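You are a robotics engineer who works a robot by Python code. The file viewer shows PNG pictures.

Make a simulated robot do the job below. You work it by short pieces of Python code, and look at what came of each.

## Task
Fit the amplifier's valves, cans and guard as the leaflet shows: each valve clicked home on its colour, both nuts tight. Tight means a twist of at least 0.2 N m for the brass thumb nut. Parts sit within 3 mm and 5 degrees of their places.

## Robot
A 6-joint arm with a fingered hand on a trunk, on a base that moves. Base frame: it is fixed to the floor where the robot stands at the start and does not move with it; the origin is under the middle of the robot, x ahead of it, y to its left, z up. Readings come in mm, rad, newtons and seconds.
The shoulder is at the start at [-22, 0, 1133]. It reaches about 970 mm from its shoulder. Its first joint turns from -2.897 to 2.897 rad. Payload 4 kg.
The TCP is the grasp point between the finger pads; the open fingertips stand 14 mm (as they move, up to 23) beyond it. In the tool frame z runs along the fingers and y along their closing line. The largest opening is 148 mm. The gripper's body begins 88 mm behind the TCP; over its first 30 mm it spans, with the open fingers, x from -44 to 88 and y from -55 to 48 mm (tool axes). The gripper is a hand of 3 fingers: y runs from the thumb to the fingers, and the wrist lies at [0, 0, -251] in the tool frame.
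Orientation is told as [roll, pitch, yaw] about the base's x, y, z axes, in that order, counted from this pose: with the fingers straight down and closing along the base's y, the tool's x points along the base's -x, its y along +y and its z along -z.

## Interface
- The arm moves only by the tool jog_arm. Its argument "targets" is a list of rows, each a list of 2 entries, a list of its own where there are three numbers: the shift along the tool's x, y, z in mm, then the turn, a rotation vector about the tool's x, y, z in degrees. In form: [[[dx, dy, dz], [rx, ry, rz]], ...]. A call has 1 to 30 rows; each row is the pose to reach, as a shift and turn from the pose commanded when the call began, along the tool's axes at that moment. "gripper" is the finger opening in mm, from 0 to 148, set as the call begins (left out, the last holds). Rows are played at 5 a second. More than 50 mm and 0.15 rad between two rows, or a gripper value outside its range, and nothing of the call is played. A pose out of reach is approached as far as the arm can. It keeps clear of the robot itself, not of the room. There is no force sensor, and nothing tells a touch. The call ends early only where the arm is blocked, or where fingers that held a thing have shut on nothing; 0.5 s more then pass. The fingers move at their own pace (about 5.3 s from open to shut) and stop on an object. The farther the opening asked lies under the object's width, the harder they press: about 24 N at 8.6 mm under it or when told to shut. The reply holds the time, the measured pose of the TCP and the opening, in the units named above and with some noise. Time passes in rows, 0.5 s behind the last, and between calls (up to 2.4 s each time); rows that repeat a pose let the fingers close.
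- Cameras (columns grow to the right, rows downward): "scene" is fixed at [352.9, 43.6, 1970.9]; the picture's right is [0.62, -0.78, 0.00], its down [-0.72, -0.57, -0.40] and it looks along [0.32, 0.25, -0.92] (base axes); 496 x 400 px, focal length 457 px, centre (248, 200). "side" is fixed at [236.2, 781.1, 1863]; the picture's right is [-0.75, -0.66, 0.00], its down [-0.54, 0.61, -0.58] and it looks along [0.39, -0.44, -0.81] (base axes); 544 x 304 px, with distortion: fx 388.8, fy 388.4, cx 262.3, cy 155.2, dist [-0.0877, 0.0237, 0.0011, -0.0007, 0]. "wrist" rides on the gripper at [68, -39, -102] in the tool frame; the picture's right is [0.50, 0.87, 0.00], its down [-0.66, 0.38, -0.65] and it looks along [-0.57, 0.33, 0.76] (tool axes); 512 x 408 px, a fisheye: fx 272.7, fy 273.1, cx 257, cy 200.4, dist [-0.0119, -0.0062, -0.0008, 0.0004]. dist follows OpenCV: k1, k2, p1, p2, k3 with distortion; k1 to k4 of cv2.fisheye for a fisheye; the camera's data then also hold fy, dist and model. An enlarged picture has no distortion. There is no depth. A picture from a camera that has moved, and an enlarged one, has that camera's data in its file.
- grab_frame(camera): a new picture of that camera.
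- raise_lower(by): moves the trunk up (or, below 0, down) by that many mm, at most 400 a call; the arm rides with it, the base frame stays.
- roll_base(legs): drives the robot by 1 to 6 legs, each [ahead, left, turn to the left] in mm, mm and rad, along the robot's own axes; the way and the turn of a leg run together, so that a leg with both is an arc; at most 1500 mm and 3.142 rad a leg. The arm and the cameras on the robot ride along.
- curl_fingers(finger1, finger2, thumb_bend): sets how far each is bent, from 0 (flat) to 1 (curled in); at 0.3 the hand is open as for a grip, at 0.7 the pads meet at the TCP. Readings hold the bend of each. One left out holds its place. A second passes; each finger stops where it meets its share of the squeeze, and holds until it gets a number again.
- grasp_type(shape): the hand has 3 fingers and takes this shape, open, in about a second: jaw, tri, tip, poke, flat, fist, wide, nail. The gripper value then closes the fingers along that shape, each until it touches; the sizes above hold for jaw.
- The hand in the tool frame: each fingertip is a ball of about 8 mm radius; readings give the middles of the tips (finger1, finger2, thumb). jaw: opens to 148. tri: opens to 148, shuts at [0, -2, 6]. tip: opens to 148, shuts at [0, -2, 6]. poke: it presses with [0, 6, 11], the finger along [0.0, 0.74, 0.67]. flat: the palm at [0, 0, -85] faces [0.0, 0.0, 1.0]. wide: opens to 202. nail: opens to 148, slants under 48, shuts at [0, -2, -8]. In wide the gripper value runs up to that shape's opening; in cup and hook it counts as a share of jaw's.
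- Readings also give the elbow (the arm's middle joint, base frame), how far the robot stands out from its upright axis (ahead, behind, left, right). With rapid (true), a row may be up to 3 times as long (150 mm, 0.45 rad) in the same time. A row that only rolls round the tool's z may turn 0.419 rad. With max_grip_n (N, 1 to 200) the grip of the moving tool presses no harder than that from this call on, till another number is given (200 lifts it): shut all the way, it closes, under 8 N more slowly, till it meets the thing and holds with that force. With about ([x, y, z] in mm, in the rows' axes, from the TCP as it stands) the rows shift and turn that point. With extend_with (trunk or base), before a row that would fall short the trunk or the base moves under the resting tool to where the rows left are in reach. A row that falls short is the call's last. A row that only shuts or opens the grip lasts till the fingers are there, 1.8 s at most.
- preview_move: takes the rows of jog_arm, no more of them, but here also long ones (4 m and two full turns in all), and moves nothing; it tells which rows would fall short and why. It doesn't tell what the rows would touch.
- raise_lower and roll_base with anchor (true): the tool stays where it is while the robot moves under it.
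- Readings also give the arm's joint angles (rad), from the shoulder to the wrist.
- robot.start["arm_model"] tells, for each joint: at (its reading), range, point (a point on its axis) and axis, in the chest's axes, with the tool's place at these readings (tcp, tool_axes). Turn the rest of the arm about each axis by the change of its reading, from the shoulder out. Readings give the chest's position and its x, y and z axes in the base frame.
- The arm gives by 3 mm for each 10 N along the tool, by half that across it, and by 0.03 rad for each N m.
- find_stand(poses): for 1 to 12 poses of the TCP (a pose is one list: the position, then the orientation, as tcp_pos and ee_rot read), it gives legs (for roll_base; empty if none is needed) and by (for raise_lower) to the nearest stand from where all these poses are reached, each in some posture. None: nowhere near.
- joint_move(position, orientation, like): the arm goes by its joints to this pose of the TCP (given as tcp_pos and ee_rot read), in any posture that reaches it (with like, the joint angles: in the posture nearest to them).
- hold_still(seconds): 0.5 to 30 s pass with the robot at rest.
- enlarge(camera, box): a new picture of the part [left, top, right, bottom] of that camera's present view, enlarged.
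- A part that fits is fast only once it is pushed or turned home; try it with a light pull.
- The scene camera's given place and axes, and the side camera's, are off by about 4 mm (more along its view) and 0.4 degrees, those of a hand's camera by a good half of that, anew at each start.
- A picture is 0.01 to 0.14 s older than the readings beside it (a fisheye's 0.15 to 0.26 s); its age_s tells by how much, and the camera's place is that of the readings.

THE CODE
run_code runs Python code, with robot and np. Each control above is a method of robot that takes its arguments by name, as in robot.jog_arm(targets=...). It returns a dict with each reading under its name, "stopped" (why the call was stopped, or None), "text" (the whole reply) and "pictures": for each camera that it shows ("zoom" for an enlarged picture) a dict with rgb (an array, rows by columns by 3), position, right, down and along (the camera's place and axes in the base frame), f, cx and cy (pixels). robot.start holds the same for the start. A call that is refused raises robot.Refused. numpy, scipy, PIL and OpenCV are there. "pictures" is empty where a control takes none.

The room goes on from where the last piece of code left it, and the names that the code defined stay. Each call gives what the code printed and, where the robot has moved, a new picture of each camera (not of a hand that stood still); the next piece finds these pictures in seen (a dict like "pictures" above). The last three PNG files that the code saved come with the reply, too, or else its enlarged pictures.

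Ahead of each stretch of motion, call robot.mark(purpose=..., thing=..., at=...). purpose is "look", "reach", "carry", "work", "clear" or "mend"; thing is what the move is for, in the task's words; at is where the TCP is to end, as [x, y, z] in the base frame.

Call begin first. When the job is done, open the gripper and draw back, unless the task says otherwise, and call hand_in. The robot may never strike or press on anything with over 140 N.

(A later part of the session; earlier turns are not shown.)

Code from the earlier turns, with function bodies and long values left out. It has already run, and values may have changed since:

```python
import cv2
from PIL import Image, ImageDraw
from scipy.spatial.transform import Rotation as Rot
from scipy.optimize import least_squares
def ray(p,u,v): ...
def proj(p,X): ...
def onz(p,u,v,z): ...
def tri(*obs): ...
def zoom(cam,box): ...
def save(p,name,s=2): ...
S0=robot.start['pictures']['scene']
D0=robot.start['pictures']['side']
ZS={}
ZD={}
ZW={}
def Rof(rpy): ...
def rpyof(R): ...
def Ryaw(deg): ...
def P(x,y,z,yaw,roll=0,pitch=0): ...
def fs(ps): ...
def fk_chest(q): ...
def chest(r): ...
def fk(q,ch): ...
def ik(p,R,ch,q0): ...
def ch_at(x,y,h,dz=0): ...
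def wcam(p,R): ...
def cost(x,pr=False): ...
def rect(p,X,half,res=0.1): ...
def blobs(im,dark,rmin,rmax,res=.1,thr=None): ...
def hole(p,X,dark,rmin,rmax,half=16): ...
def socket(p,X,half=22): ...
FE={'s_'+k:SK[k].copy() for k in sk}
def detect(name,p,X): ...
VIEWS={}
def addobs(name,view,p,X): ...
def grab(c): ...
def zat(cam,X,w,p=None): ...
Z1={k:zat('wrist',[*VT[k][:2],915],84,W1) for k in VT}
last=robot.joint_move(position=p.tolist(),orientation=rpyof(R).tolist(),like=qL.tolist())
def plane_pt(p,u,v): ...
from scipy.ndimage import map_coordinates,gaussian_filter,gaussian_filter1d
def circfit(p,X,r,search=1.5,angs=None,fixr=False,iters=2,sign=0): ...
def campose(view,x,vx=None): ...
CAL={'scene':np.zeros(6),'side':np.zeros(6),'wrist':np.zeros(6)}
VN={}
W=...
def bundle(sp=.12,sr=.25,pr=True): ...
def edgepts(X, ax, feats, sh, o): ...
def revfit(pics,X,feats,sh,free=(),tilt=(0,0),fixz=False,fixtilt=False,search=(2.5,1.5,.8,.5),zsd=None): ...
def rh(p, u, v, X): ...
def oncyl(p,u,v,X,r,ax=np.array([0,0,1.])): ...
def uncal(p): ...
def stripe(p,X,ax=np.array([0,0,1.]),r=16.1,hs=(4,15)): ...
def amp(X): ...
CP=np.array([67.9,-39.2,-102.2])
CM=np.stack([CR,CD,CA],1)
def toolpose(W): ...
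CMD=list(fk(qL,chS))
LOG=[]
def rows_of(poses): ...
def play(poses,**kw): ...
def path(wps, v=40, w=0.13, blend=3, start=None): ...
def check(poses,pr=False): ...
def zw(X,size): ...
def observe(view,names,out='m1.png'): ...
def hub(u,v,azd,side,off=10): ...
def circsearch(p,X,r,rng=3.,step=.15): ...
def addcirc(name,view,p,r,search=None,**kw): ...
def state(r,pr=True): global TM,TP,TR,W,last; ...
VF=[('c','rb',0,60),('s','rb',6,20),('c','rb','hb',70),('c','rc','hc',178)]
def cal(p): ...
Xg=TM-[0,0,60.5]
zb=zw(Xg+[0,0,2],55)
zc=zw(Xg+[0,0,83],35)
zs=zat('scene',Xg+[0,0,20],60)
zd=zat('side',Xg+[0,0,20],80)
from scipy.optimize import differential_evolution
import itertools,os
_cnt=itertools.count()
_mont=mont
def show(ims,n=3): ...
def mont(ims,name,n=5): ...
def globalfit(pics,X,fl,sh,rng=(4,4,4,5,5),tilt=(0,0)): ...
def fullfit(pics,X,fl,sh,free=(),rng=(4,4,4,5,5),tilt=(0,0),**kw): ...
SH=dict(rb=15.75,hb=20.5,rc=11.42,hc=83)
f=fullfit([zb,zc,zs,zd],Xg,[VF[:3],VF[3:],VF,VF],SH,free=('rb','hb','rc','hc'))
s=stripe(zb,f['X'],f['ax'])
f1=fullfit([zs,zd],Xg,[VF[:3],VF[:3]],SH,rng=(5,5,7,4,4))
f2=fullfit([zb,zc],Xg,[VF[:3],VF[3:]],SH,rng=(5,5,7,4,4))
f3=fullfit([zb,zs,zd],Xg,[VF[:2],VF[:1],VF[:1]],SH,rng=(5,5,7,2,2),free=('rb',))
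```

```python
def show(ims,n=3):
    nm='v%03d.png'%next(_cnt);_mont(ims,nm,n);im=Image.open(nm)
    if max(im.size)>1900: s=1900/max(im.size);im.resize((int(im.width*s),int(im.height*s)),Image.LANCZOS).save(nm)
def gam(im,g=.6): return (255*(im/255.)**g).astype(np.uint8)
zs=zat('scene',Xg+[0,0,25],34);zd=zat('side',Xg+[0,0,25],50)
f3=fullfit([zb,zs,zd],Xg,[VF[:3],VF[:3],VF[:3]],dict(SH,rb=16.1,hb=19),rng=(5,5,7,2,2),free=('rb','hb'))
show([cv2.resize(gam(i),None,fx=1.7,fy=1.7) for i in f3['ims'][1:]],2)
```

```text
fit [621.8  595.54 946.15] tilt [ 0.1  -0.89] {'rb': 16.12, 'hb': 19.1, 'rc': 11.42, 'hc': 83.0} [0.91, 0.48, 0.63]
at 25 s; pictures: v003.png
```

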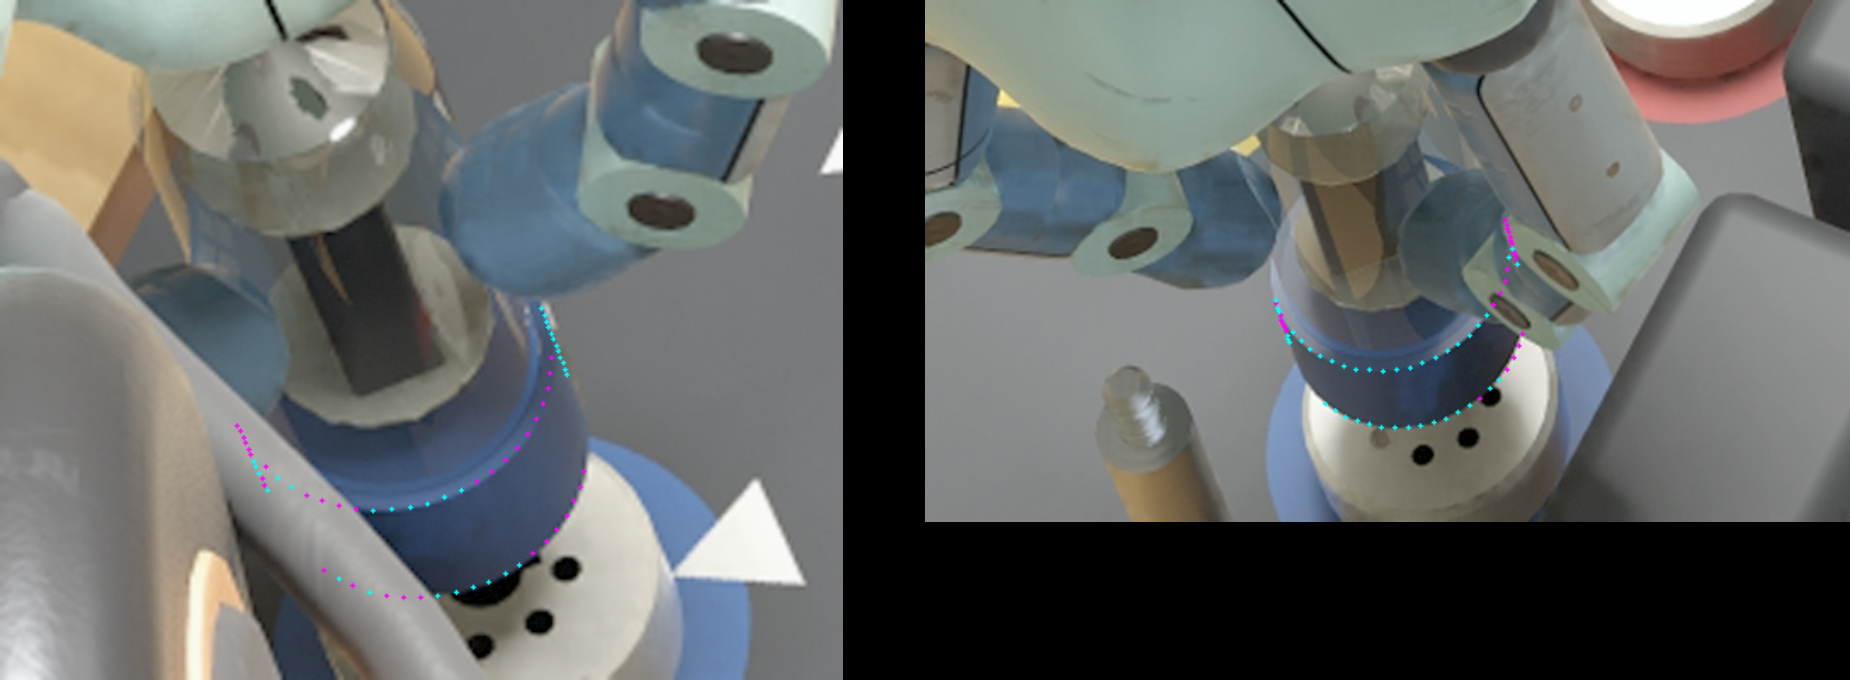

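```python
SH=dict(rb=16.05,hb=19.05,rc=11.52,hc=81.8)
def aligned(X,ax,dyaw,target):
    v=np.cross(ax,[0,0,1.]);Rc=Rot.from_euler('z',dyaw,degrees=True).as_matrix()@Rot.from_rotvec(v).as_matrix()
    return np.array(target)+Rc@(CMD[0]-X),Rc@CMD[1]
def axof(t): a=np.array([np.tan(np.radians(t[0])),np.tan(np.radians(t[1])),1]);return a/np.linalg.norm(a)
p1,R1=aligned(np.array([621.95,595.55,946.2]),axof((0.1,-.93)),0.7,FE['s_blue']+[0,0,17])
play(path([(p1,R1)],v=8,blend=1))
def resect(names,pr=False):
    # place the wrist camera from known features in its present picture
    v='w%d'%len(LOG);VIEWS[v]={k:np.array(W[k]) for k in('position','right','down','along')};VN.pop(v,None);ob=[];ims=[]
    for n in names:
        uv=proj(cal(W),FE[n])[0]
        if not(8<uv[0]<504 and 8<uv[1]<350): continue
        pc=cal(zw(FE[n],50 if n[:2]=='s_' else 40))
        if n.startswith('cap') or n.startswith('post'):
            r_=11.45 if n[0]=='c' else 2.03;X,e,im=circfit(pc,circsearch(pc,FE[n],r_,3 if r_>5 else 2),r_,.4);X=X if e[1]>.7 and abs(e[0]-r_)<.3 else None
        else: X,e,im=detect(n,pc,FE[n])
        if X is None or np.linalg.norm(X-FE[n])>4.5: continue
        d=X-pc['position'];c=np.array([d@pc['right'],d@pc['down'],d@pc['along']]);ob.append((n,c/np.linalg.norm(c)));ims.append(cv2.resize(im,(200,200)))
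    def f(x):
        o,A=campose(v,CAL['wrist'],x)
        return np.concatenate([np.cross(A.T@(FE[n]-o),c)/.1 for n,c in ob]+[x/[.7,.7,.7,1.5,1.5,1.5]])
    s=least_squares(f,np.zeros(6),loss='soft_l1',f_scale=2);VN[v]=s.x
    print('resect',[(o[0],round(float(e),2)) for o,e in zip(ob,np.linalg.norm(s.fun[:-6].reshape(-1,3),axis=1)*.1)],s.x.round(2))
    if pr and ims: show(ims,8)
def heldvalve(Xg,sh,cams=('scene','side'),rng=(3,3,4,3,3),tilt=(0,0)):
    zb=zw(Xg+[0,0,2],55);zc=zw(Xg+[0,0,sh['hc']],38);ex=[zat(c,Xg+[0,0,15],40 if c=='scene' else 50) for c in cams]
    f=fullfit([zb,zc]+ex,Xg,[VF[:3],VF[3:]]+[VF[:3]]*len(ex),sh,rng=rng,tilt=tilt)
    s=stripe(zb,f['X'],f['ax'],r=16.4);f['key']=s[0];print('stripe',s[:3])
    show([gam(i,.75) for i in f['ims']]+[s[3][:,150:690]],3);return f
resect(['s_red','s_brown','s_yellow','s_green'])
f=heldvalve(FE['s_blue']+[0,0,17],SH);print(f['X']-FE['s_blue'])
```

```text
t 26.2 cmd [623.18 598.38 991.31] [  0.82   0.46 157.7 ] | off cam [ 1.1 -1.3  0.9] [ 0.11 -0.26  0.26] read [-0.2 -0.4  0.6] [ 0.08 -0.29  0.03] 
   w 25.8 [[17.3, 10.2, 5.4], [-15.8, 10.1, 5.3], [-0.2, -17.7, 5.2]] q [-0.852, 0.576, 0.0, 1.513, -0.129, 0.981, 2.883] stop None
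resect [('s_red', 0.02), ('s_brown', 0.06), ('s_yellow', 0.03), ('s_green', 0.03)] [-0.1   0.32  1.88 -0.44 -2.06  1.21]
fit [622.81 596.41 935.17] tilt [-0.16 -0.11] {'rb': 16.05, 'hb': 19.05, 'rc': 11.52, 'hc': 81.8} [0.9, 0.58, 0.54, 0.64]
stripe (-26.3, 11.4, 10)
[ 0.313  0.213 16.631]
at 26 s; pictures: scene, wrist, side, v004.png
```

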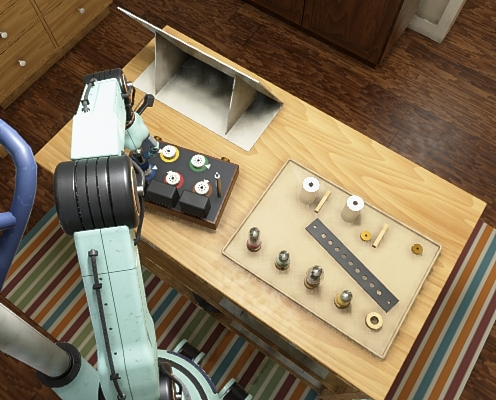

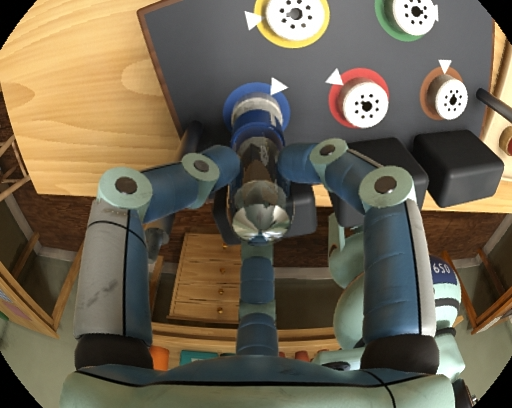

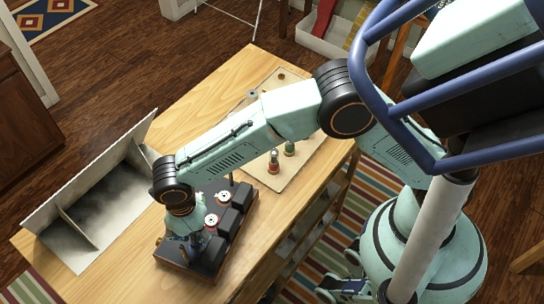

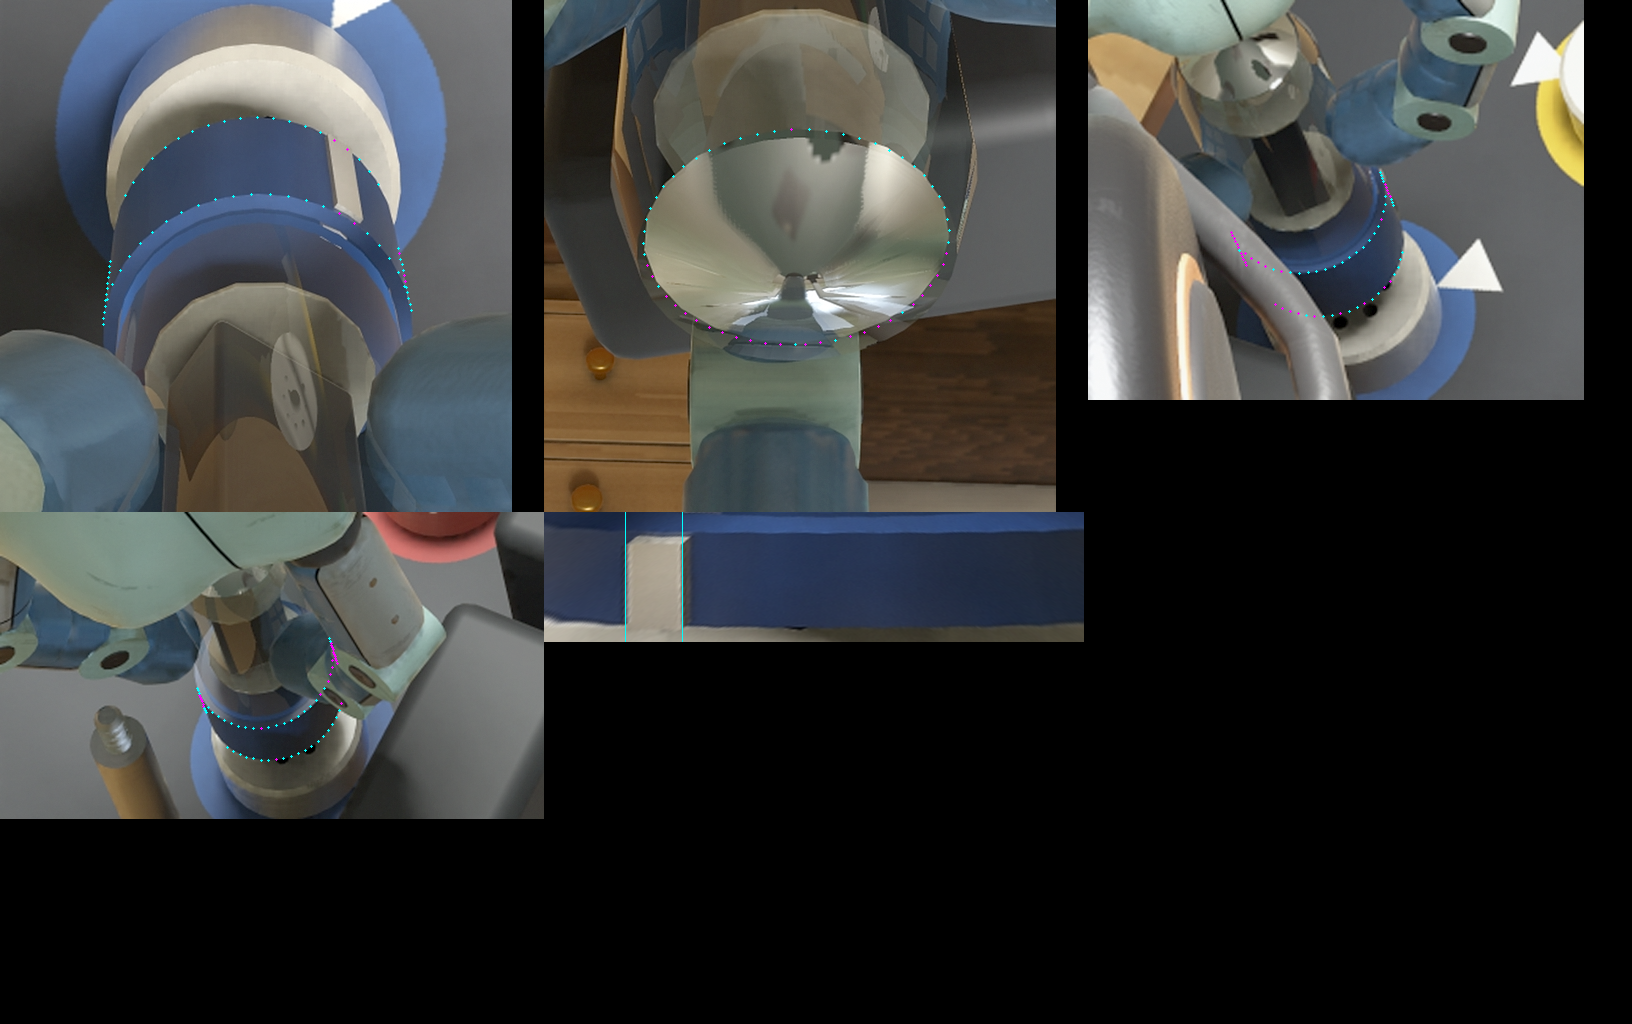

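```python
p1,R1=aligned(f['X'],f['ax'],0.2,FE['s_blue']+[0,0,14.5]);p2=p1-[0,0,17.5]
robot.mark(purpose='work',thing='blue valve',at=p2.round().tolist())
play(path([(p1,R1,3),(p2,R1)],v=4,blend=1))
resect(['s_red','s_brown','s_yellow','s_green'])
f=heldvalve(FE['s_blue']+[0,0,4],SH,rng=(2,2,7,3,3));print(f['X']-FE['s_blue'])
```

```text
t 27.7 cmd [623.01 598.28 971.68] [  0.98   0.35 157.9 ] | off cam [ 0.7 -0.1  4.3] [ 0.08 -0.16 -0.13] read [-0.4 -0.7  4.5] [ 0.04 -0.07 -0.11] 
   w 25.6 [[17.8, 10.2, 5.3], [-15.8, 10.1, 5.3], [-0.2, -17.7, 5.2]] q [-0.848, 0.602, 0.0, 1.517, -0.129, 0.956, 2.883] stop None
resect [('s_red', 0.03), ('s_brown', 0.02), ('s_yellow', 0.02), ('s_green', 0.02)] [ 0.83  1.45  0.77 -1.1   0.42  0.69]
fit [622.51 596.18 920.3 ] tilt [-0.65 -0.1 ] {'rb': 16.05, 'hb': 19.05, 'rc': 11.52, 'hc': 81.8} [0.64, 0.88, 0.55, 0.6]
stripe (-26.0, 11.0, 10)
[ 0.012 -0.014  1.758]
at 28 s; pictures: scene, wrist, side, v005.png
```

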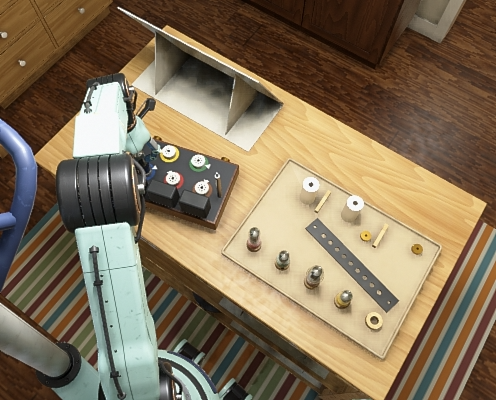

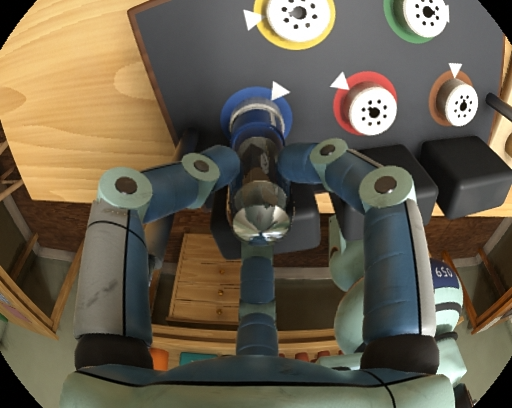

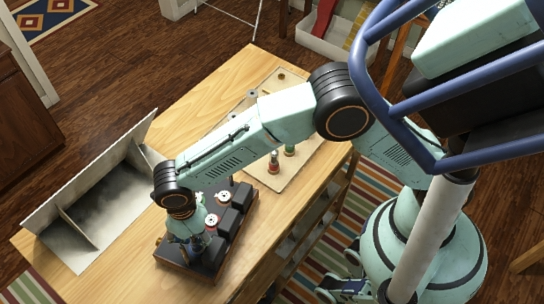

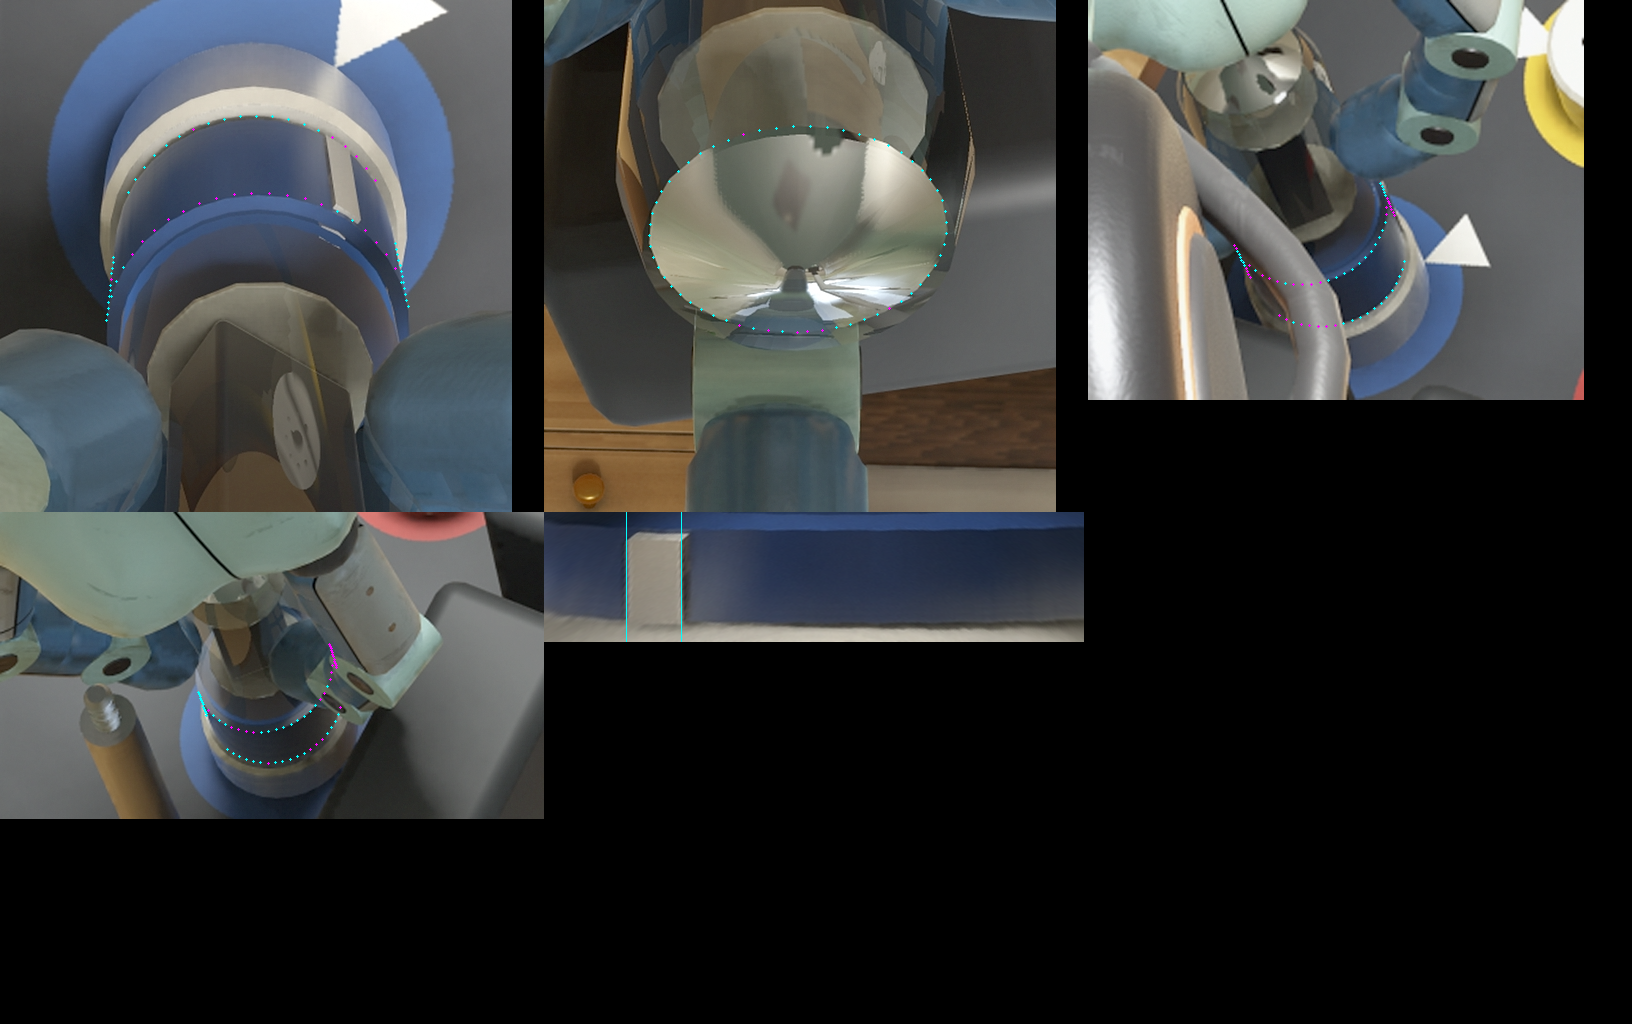

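```python
for k in('red','green'):
    g_=fullfit([ZS[k],ZD[k],ZW[k],Z1[k]],[*FE['cap_'+k][:2],874],[[('c','r',0,70),('s','r',-12,-2),('c','r','h',70)]]*4,dict(r=19.5,h=-15),free=('r','h'),rng=(1,1,2,.01,.01),fixtilt=True)
    print(k,FE['cap_'+k][2]-g_['X'][2])
play(path([(CMD[0]-[0,0,4.5],None)],v=2.5,blend=1))
resect(['s_red','s_brown','s_yellow','s_green'])
f=heldvalve(FE['s_blue']+[0,0,1],SH,rng=(1,1,3,2,2));print(f['X']-FE['s_blue'])
```

```text
fit [652.4  257.39 875.04] tilt [ 0. -0.] {'r': 18.96, 'h': -16.06} [0.67, 0.61, 0.94, 0.84]
red 82.58636760534193
fit [659.01 172.55 875.18] tilt [ 0. -0.] {'r': 18.94, 'h': -16.11} [0.63, 0.73, 0.9, 0.69]
green 52.4992461952404
t 28.4 cmd [623.01 598.28 967.18] [  0.98   0.35 157.9 ] | off cam [0.8 0.1 8.2] [ 0.15 -0.28 -0.17] read [ 0.3 -0.4  7. ] [ 0.1  -0.22 -0.11] 
   w 26.1 [[17.8, 10.2, 5.3], [-15.8, 9.6, 4.0], [-0.5, -16.8, 4.8]] q [-0.85, 0.604, 0.0, 1.515, -0.131, 0.955, 2.887] stop None
resect [('s_red', 0.03), ('s_brown', 0.01), ('s_yellow', 0.01), ('s_green', 0.03)] [ 0.73  0.7   1.2  -0.85  0.1   0.43]
fit [622.42 596.24 919.87] tilt [ 0.08 -0.02] {'rb': 16.05, 'hb': 19.05, 'rc': 11.52, 'hc': 81.8} [0.73, 0.75, 0.63, 0.51]
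stripe (-26.3, 11.2, 10)
[-0.082  0.039  1.329]
at 28 s; pictures: scene, wrist, side, v006.png
```

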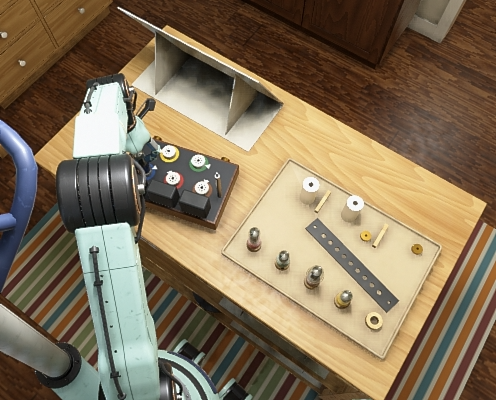

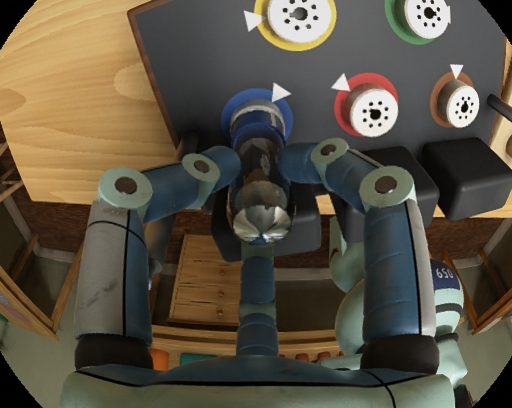

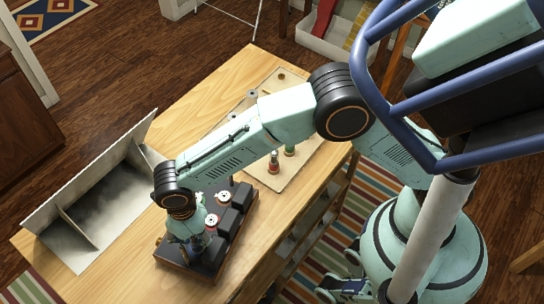

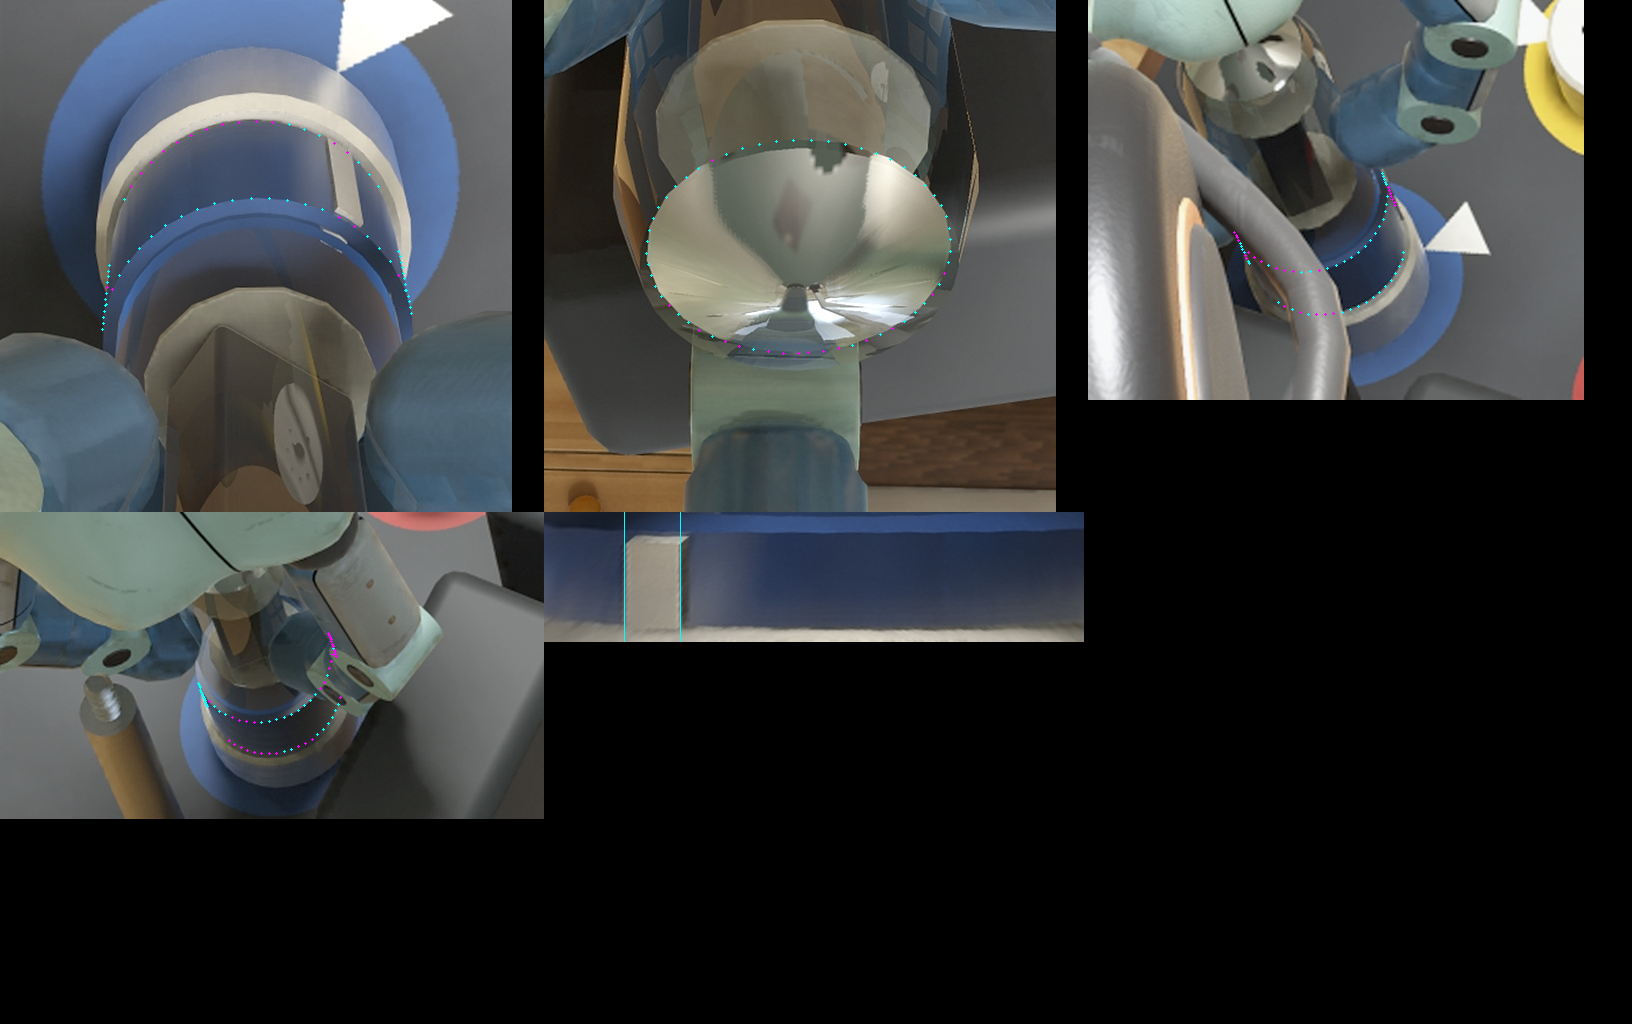

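```python
play(path([([*CMD[0][:2],978.0],None)],v=5,blend=1))
resect(['s_red','s_brown','s_yellow','s_green'])
f=heldvalve(FE['s_blue']+[0,0,1],SH,rng=(1,1,3,2,2));print(f['X']-FE['s_blue'])
```

```text
t 29.5 cmd [623.01 598.28 978.  ] [  0.98   0.35 157.9 ] | off cam [-0.2 -2.1 -0.1] [-0.12 -0.01 -0.1 ] read [-0.3 -0.4 -2.1] [-0.14 -0.06 -0.11] 
   w 25.5 [[17.8, 10.2, 5.3], [-16.2, 9.8, 5.8], [0.5, -17.9, 5.2]] q [-0.85, 0.602, 0.0, 1.513, -0.129, 0.965, 2.883] stop None
resect [('s_red', 0.08), ('s_brown', 0.03), ('s_yellow', 0.01), ('s_green', 0.04)] [-1.08 -1.36  1.41  0.36 -1.04 -0.26]
fit [622.42 596.22 919.96] tilt [ 0.14 -0.03] {'rb': 16.05, 'hb': 19.05, 'rc': 11.52, 'hc': 81.8} [0.75, 0.69, 0.61, 0.55]
stripe (-26.3, 11.2, 10)
[-0.079  0.02   1.414]
at 30 s; pictures: scene, wrist, side, v007.png
```

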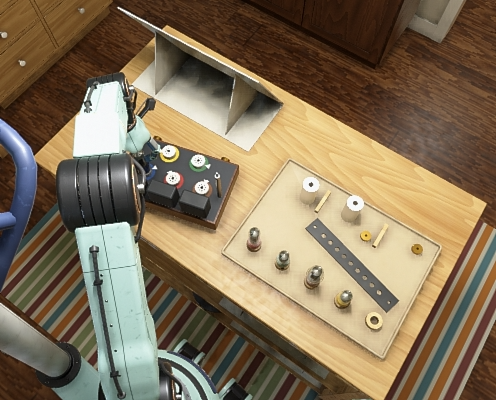

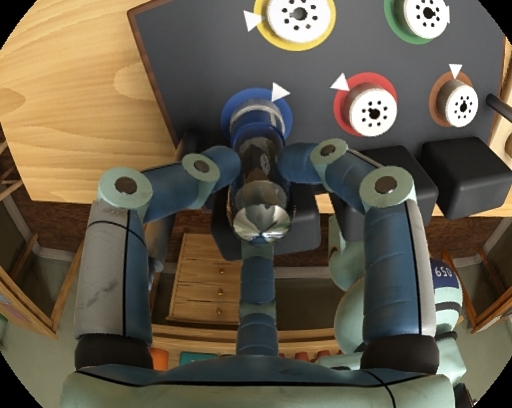

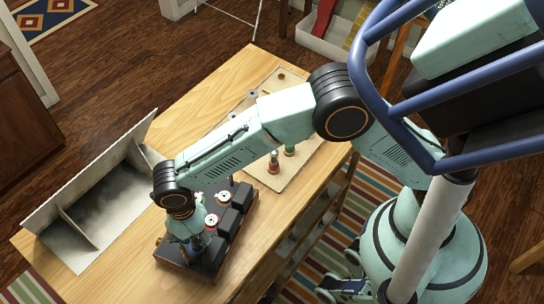

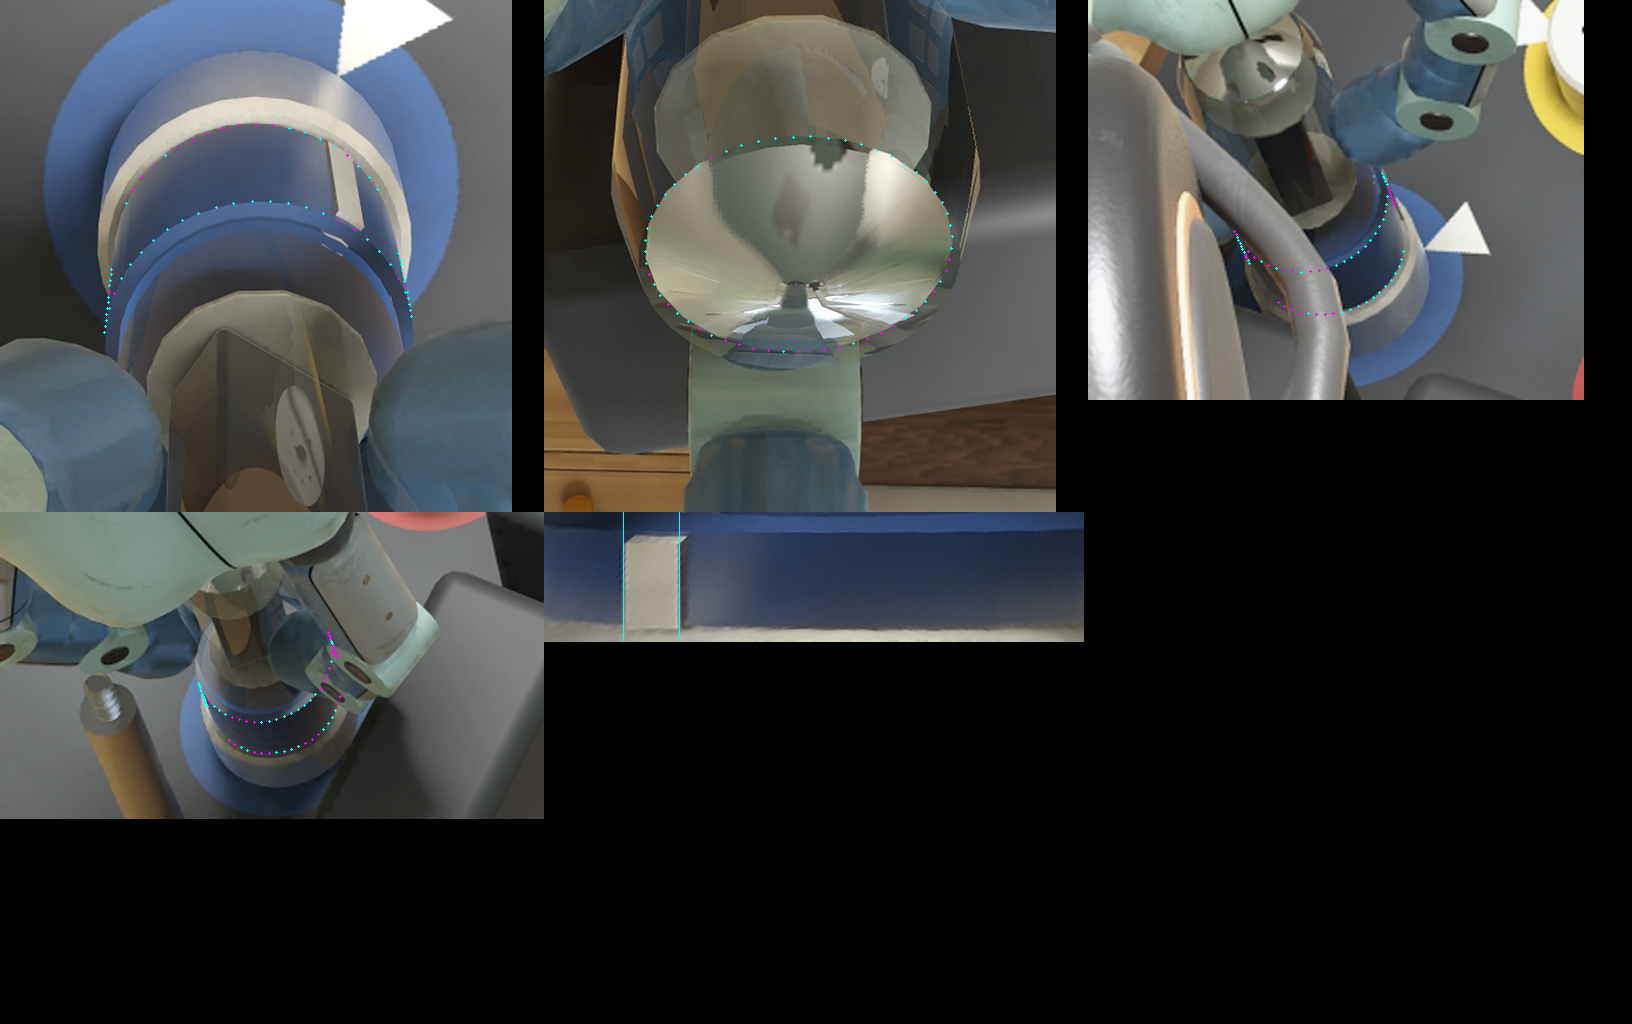

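```python
def truetool():
    c=cal(W);A=np.stack([c['right'],c['down'],c['along']],1)@Rot.from_rotvec(CAL['wrist'][3:]*1e-3).as_matrix().T
    R=Rot.from_matrix(A@CM.T).as_matrix();return c['position']-A@CAL['wrist'][:3]-R@CP,R
def tipcentre():
    t=np.array(last['fingertips']);s=least_squares(lambda x:np.hypot(t[:,0]-x[0],t[:,1]-x[1])-x[2],[0,0,20]);return s.x
p,R=truetool();Xt=R.T@(f['X']-p);at=R.T@f['ax'];print('valve at tips',Xt+at*(5.4-Xt[2])/at[2],'tips',tipcentre(),'true-cmd',p-CMD[0])
robot.mark(purpose='clear',thing='blue valve',at=[623,598,1060])
play([(CMD[0]-[0,0,2],CMD[1])]*4,gripper=48)
def VXof(k): return np.r_[FE['cap_'+k][:2],FE['cap_red'][2]-81.8]
x=VXof('red');Rg=Ryaw(-180)
ps=path([([*CMD[0][:2],1030],None,25),([*CMD[0][:2],1075],None),([*x[:2],1075],Rg),([*x[:2],990],None),([*x[:2],935],None,25)],v=46)
check(ps)
robot.mark(purpose='reach',thing='red valve',at=[*x[:2].round().tolist(),935])
play(ps)
def pregrip(k,sh):
    x=VXof(k);zb=zw(x+[0,0,8],50);zc=zw(x+[0,0,sh['hc']],38)
    f=fullfit([zb,zc],x,[VF[:3],VF[3:]],sh,rng=(4,4,4,.3,.3));s=stripe(zb,f['X'],f['ax'],r=16.4)
    p,R=truetool();d=f['X']+f['ax']*(p[2]-6-f['X'][2])-p;print('valve - hand',d,'stripe',s[:3]);show(f['ims']+[s[3][:,150:690]]);return d
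d=pregrip('red',SH)
```

```text
valve at tips [0.146 1.119 5.4  ] tips [ 0.903  1.227 19.131] true-cmd [-0.179 -0.888 -2.128]
t 30.6 cmd [623.01 598.28 976.  ] [  0.98   0.35 157.9 ] | off cam [0.7 0.2 1.8] [ 0.   -0.06 -0.1 ] read [1.6 1.  1.5] [-0.05  0.03 -0.11] 
   w 48.5 [[27.9, 16.0, 6.0], [-27.8, 15.3, 5.3], [0.7, -32.0, 5.5]] q [-0.848, 0.604, 0.0, 1.51, -0.129, 0.965, 2.883] stop None
18 rows; joint margins [2.01 1.46 0.45 2.74 0.88 0.12]
every row is in reach
fingertips at the last pose, as now bent (base frame): [[680.0, 241.0, 929.0], [624.0, 241.0, 930.0], [652.0, 289.0, 929.0]]
t 34.7 cmd [652.49 257.35 935.  ] [   0.    0. -180.] | off cam [ 2.2 -0.9  0.6] [ 0.04  0.16 -0.21] read [-1.3  0.6 -0.7] [ 0.06  0.23 -0.21] 
   w 48.5 [[27.5, 15.6, 5.4], [-27.8, 15.3, 5.3], [0.7, -32.0, 5.5]] q [-0.18, 0.33, 0.0, 2.11, -0.035, 0.583, 1.785] stop None
fit [654.54 256.69 876.79] tilt [-0.14  0.09] {'rb': 16.05, 'hb': 19.05, 'rc': 11.52, 'hc': 81.8} [0.87, 0.95]
valve - hand [-0.253  0.366 -6.   ] stripe (4.2, 11.4, 30)
at 35 s; pictures: scene, wrist, side, v008.png
```

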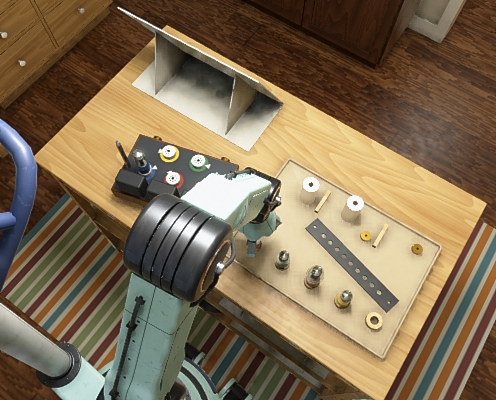

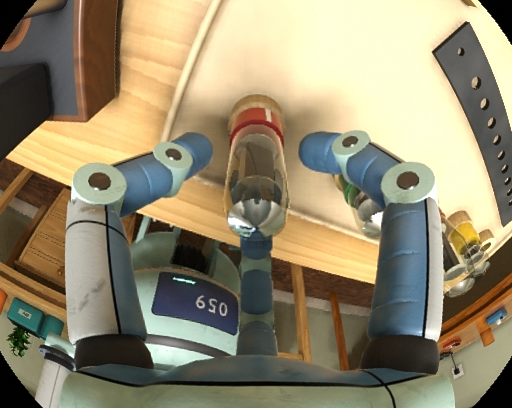

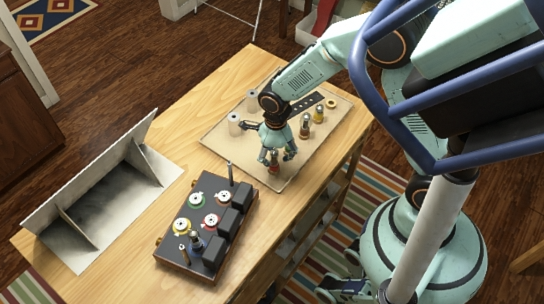

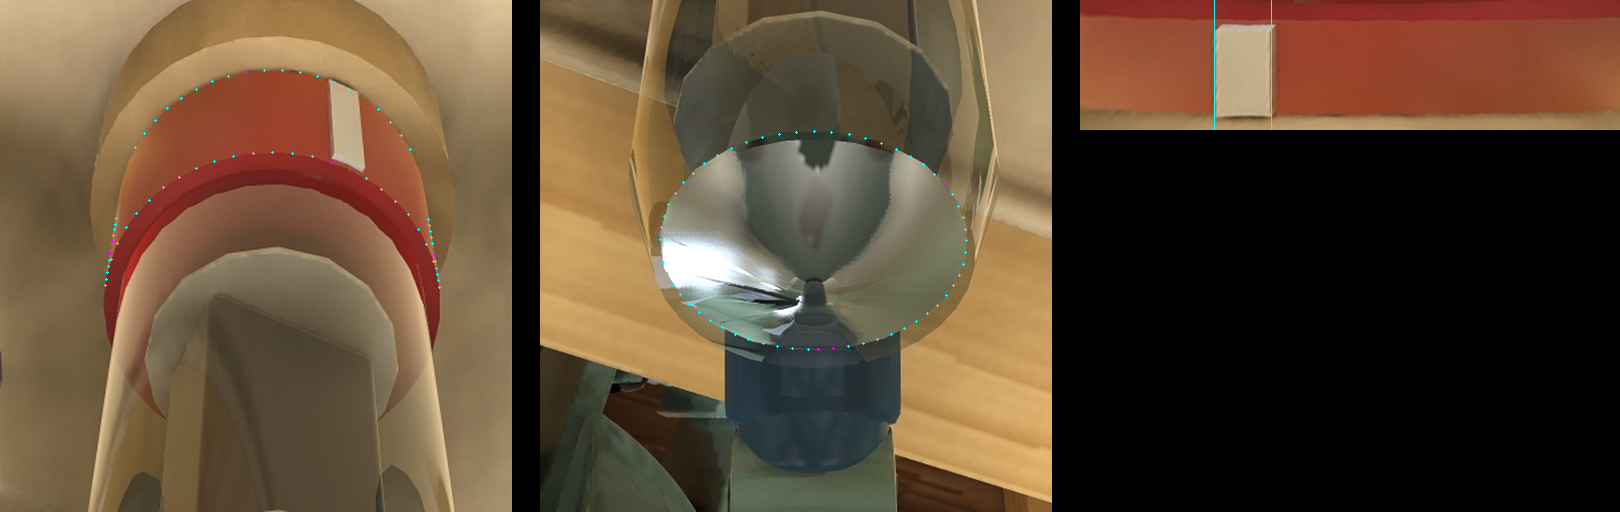

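```python
play([tuple(CMD)]*2,gripper=0)
s=FE['s_red'];Rp=Ryaw(-180+64-4.4)
ps=path([([*CMD[0][:2],958],None,15),([*CMD[0][:2],1075],None),([s[0],s[1],1075],Rp),([s[0],s[1],s[2]+20+57.5],None,28)],v=46,blend=3)
check(ps)
robot.mark(purpose='carry',thing='red valve',at=[649,521,977])
play(ps)
resect(['s_brown','s_yellow','s_green','cap_blue'])
f=heldvalve(s+[0,0,20],SH);print(f['X']-s)
```

```text
t 36.5 cmd [652.49 257.35 935.  ] [   0.    0. -180.] | off cam [ 2.3 -0.9  0.5] [ 0.05  0.15 -0.21] read [-1.2  0.6 -0.8] [ 0.17  0.23 -0.21] 
   w 24.9 [[17.4, 10.1, 5.1], [-18.3, 11.3, 5.0], [0.2, -17.1, 5.4]] q [-0.18, 0.33, 0.0, 2.11, -0.035, 0.583, 1.785] stop None
18 rows; joint margins [2.15 1.57 0.45 2.76 0.94 1.21]
every row is in reach
fingertips at the last pose, as now bent (base frame): [[666.0, 530.0, 991.0], [649.0, 500.0, 991.0], [634.0, 529.0, 991.0]]
t 40.6 cmd [648.59 520.53 996.03] [   0.     0.  -120.4] | off cam [ 0.7  2.4 -1.2] [ 0.18  0.15 -0.05] read [ 0.3  2.1 -0.5] [0.05 0.31 0.02] 
   w 24.5 [[17.4, 10.1, 5.1], [-17.8, 9.6, 5.5], [0.2, -17.1, 5.4]] q [-0.71, 0.478, 0.0, 1.658, -0.098, 0.915, 1.304] stop None
resect [('s_brown', 0.01), ('s_yellow', 0.02), ('s_green', 0.04)] [-0.67  0.17  0.83 -0.25 -0.96 -0.08]
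fit [648.66 521.37 937.92] tilt [ 1.   -1.16] {'rb': 16.05, 'hb': 19.05, 'rc': 11.52, 'hc': 81.8} [0.61, 0.66, 0.64, 0.73]
stripe (66.7, 11.2, 90)
[ 0.069  0.848 19.391]
at 41 s; pictures: scene, wrist, side, v009.png
```

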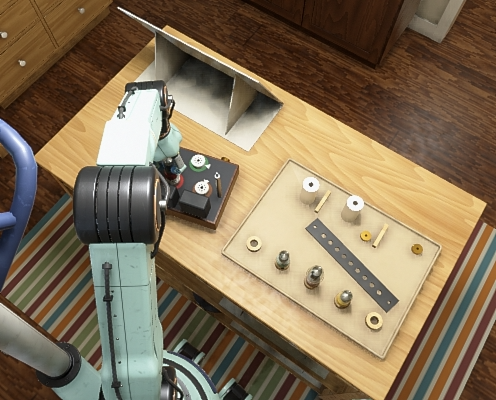

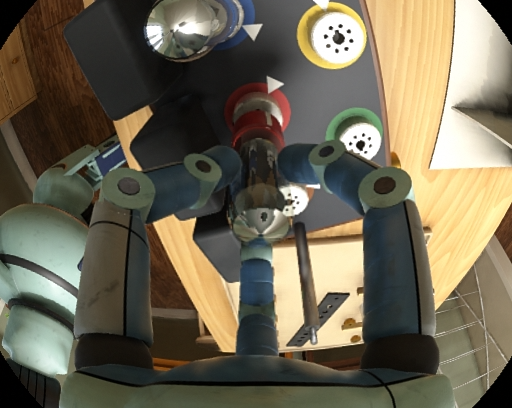

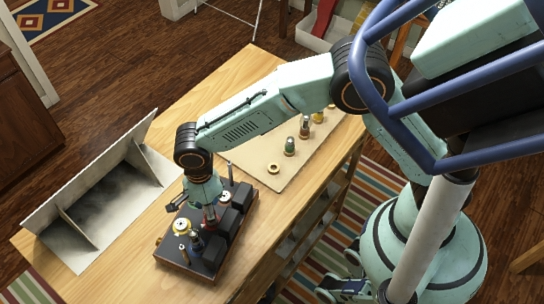

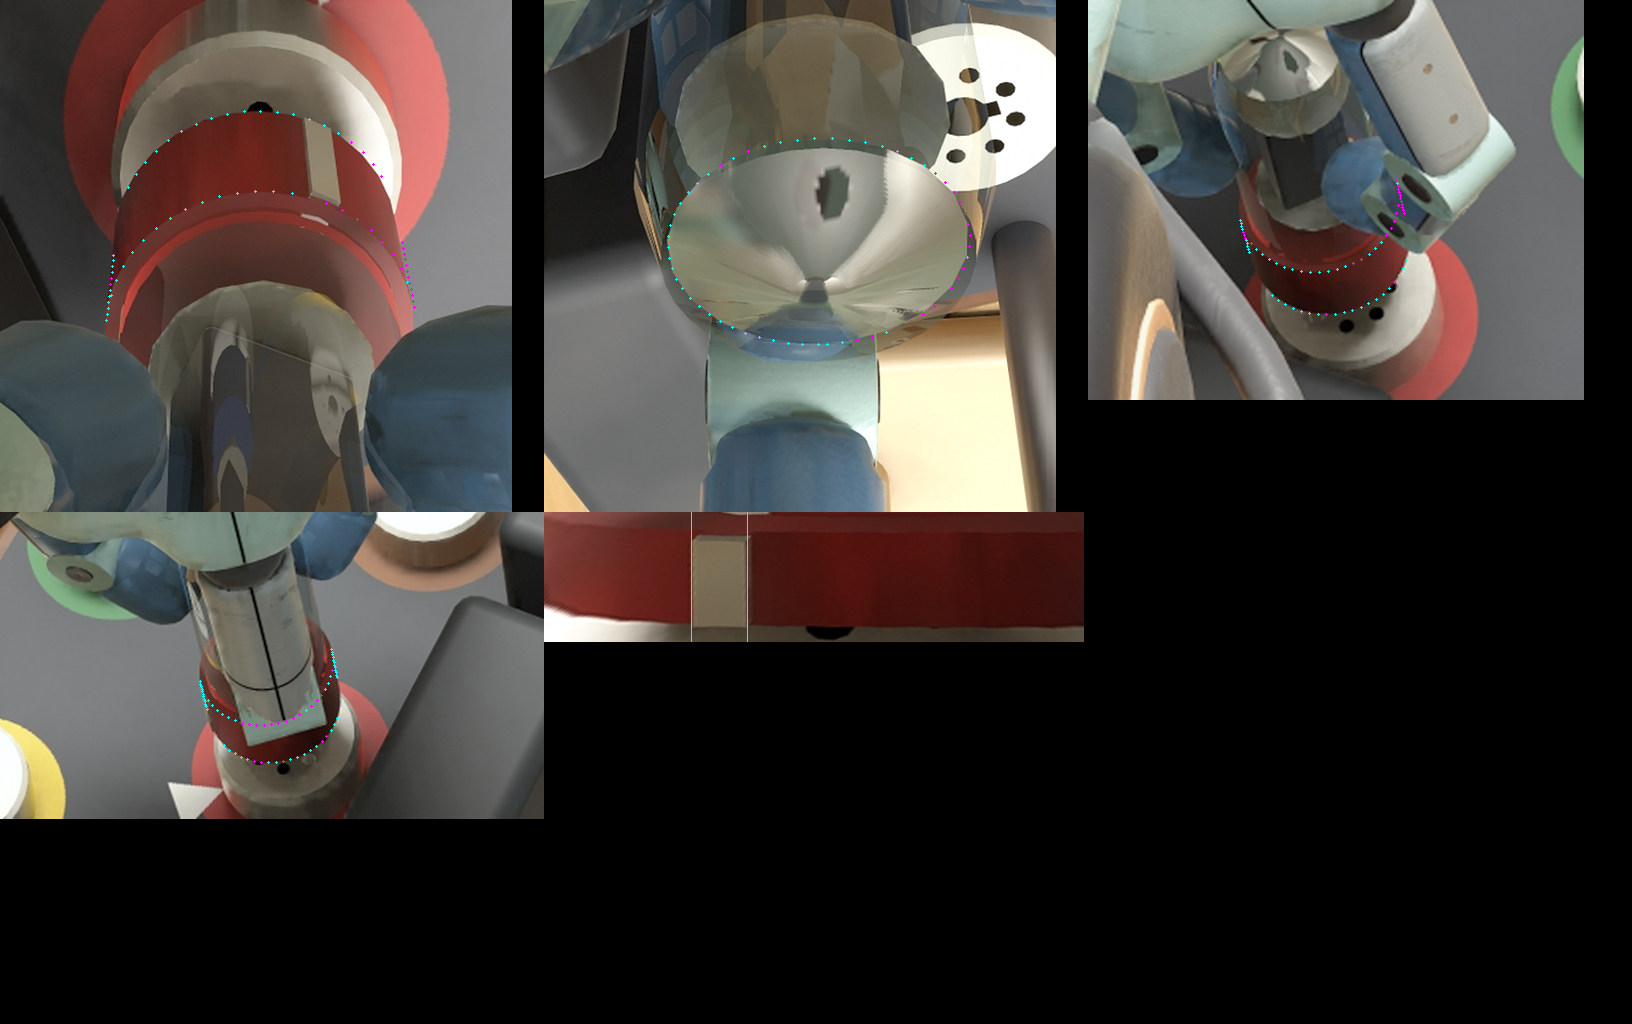

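```python
def heldvalve(Xg,sh,cams=('scene','side'),rng=(3,3,4,3,3),tilt=(0,0),ref=0,pic=True):
    zb=zw(Xg+[0,0,2],55);zc=zw(Xg+[0,0,sh['hc']],38);ex=[zat(c,Xg+[0,0,15],40 if c=='scene' else 50) for c in cams]
    f=fullfit([zb,zc],Xg,[VF[:3],VF[3:]],sh,rng=rng,tilt=tilt)
    s=stripe(zb,f['X'],f['ax'],r=16.4);f['key']=s[0];print('stripe',s[:3],'wrist rel',(f['X']-ref).round(2));ims=f['ims']
    if ex:
        g=fullfit(ex,f['X'],[VF[:3]]*len(ex),sh,rng=(1.5,1.5,.001,.001,.001),tilt=f['tilt'],fixz=True,fixtilt=True);f['Xe']=g['X'];ims=ims+g['ims'];print('fixed cams rel',(g['X']-ref).round(2))
    if pic: show([gam(i,.75) for i in ims],4)
    return f
f=heldvalve(s+[0,0,20],SH,ref=s)
```

```text
fit [648.41 521.09 937.29] tilt [ 1.11 -1.4 ] {'rb': 16.05, 'hb': 19.05, 'rc': 11.52, 'hc': 81.8} [0.91, 0.92]
stripe (65.6, 11.4, 90) wrist rel [-0.18  0.56 18.76]
fit [648.94 521.29 937.29] tilt [ 1.11 -1.4 ] {'rb': 16.05, 'hb': 19.05, 'rc': 11.52, 'hc': 81.8} [0.31, 0.72]
fixed cams rel [ 0.34  0.76 18.76]
at 41 s; pictures: v010.png
```

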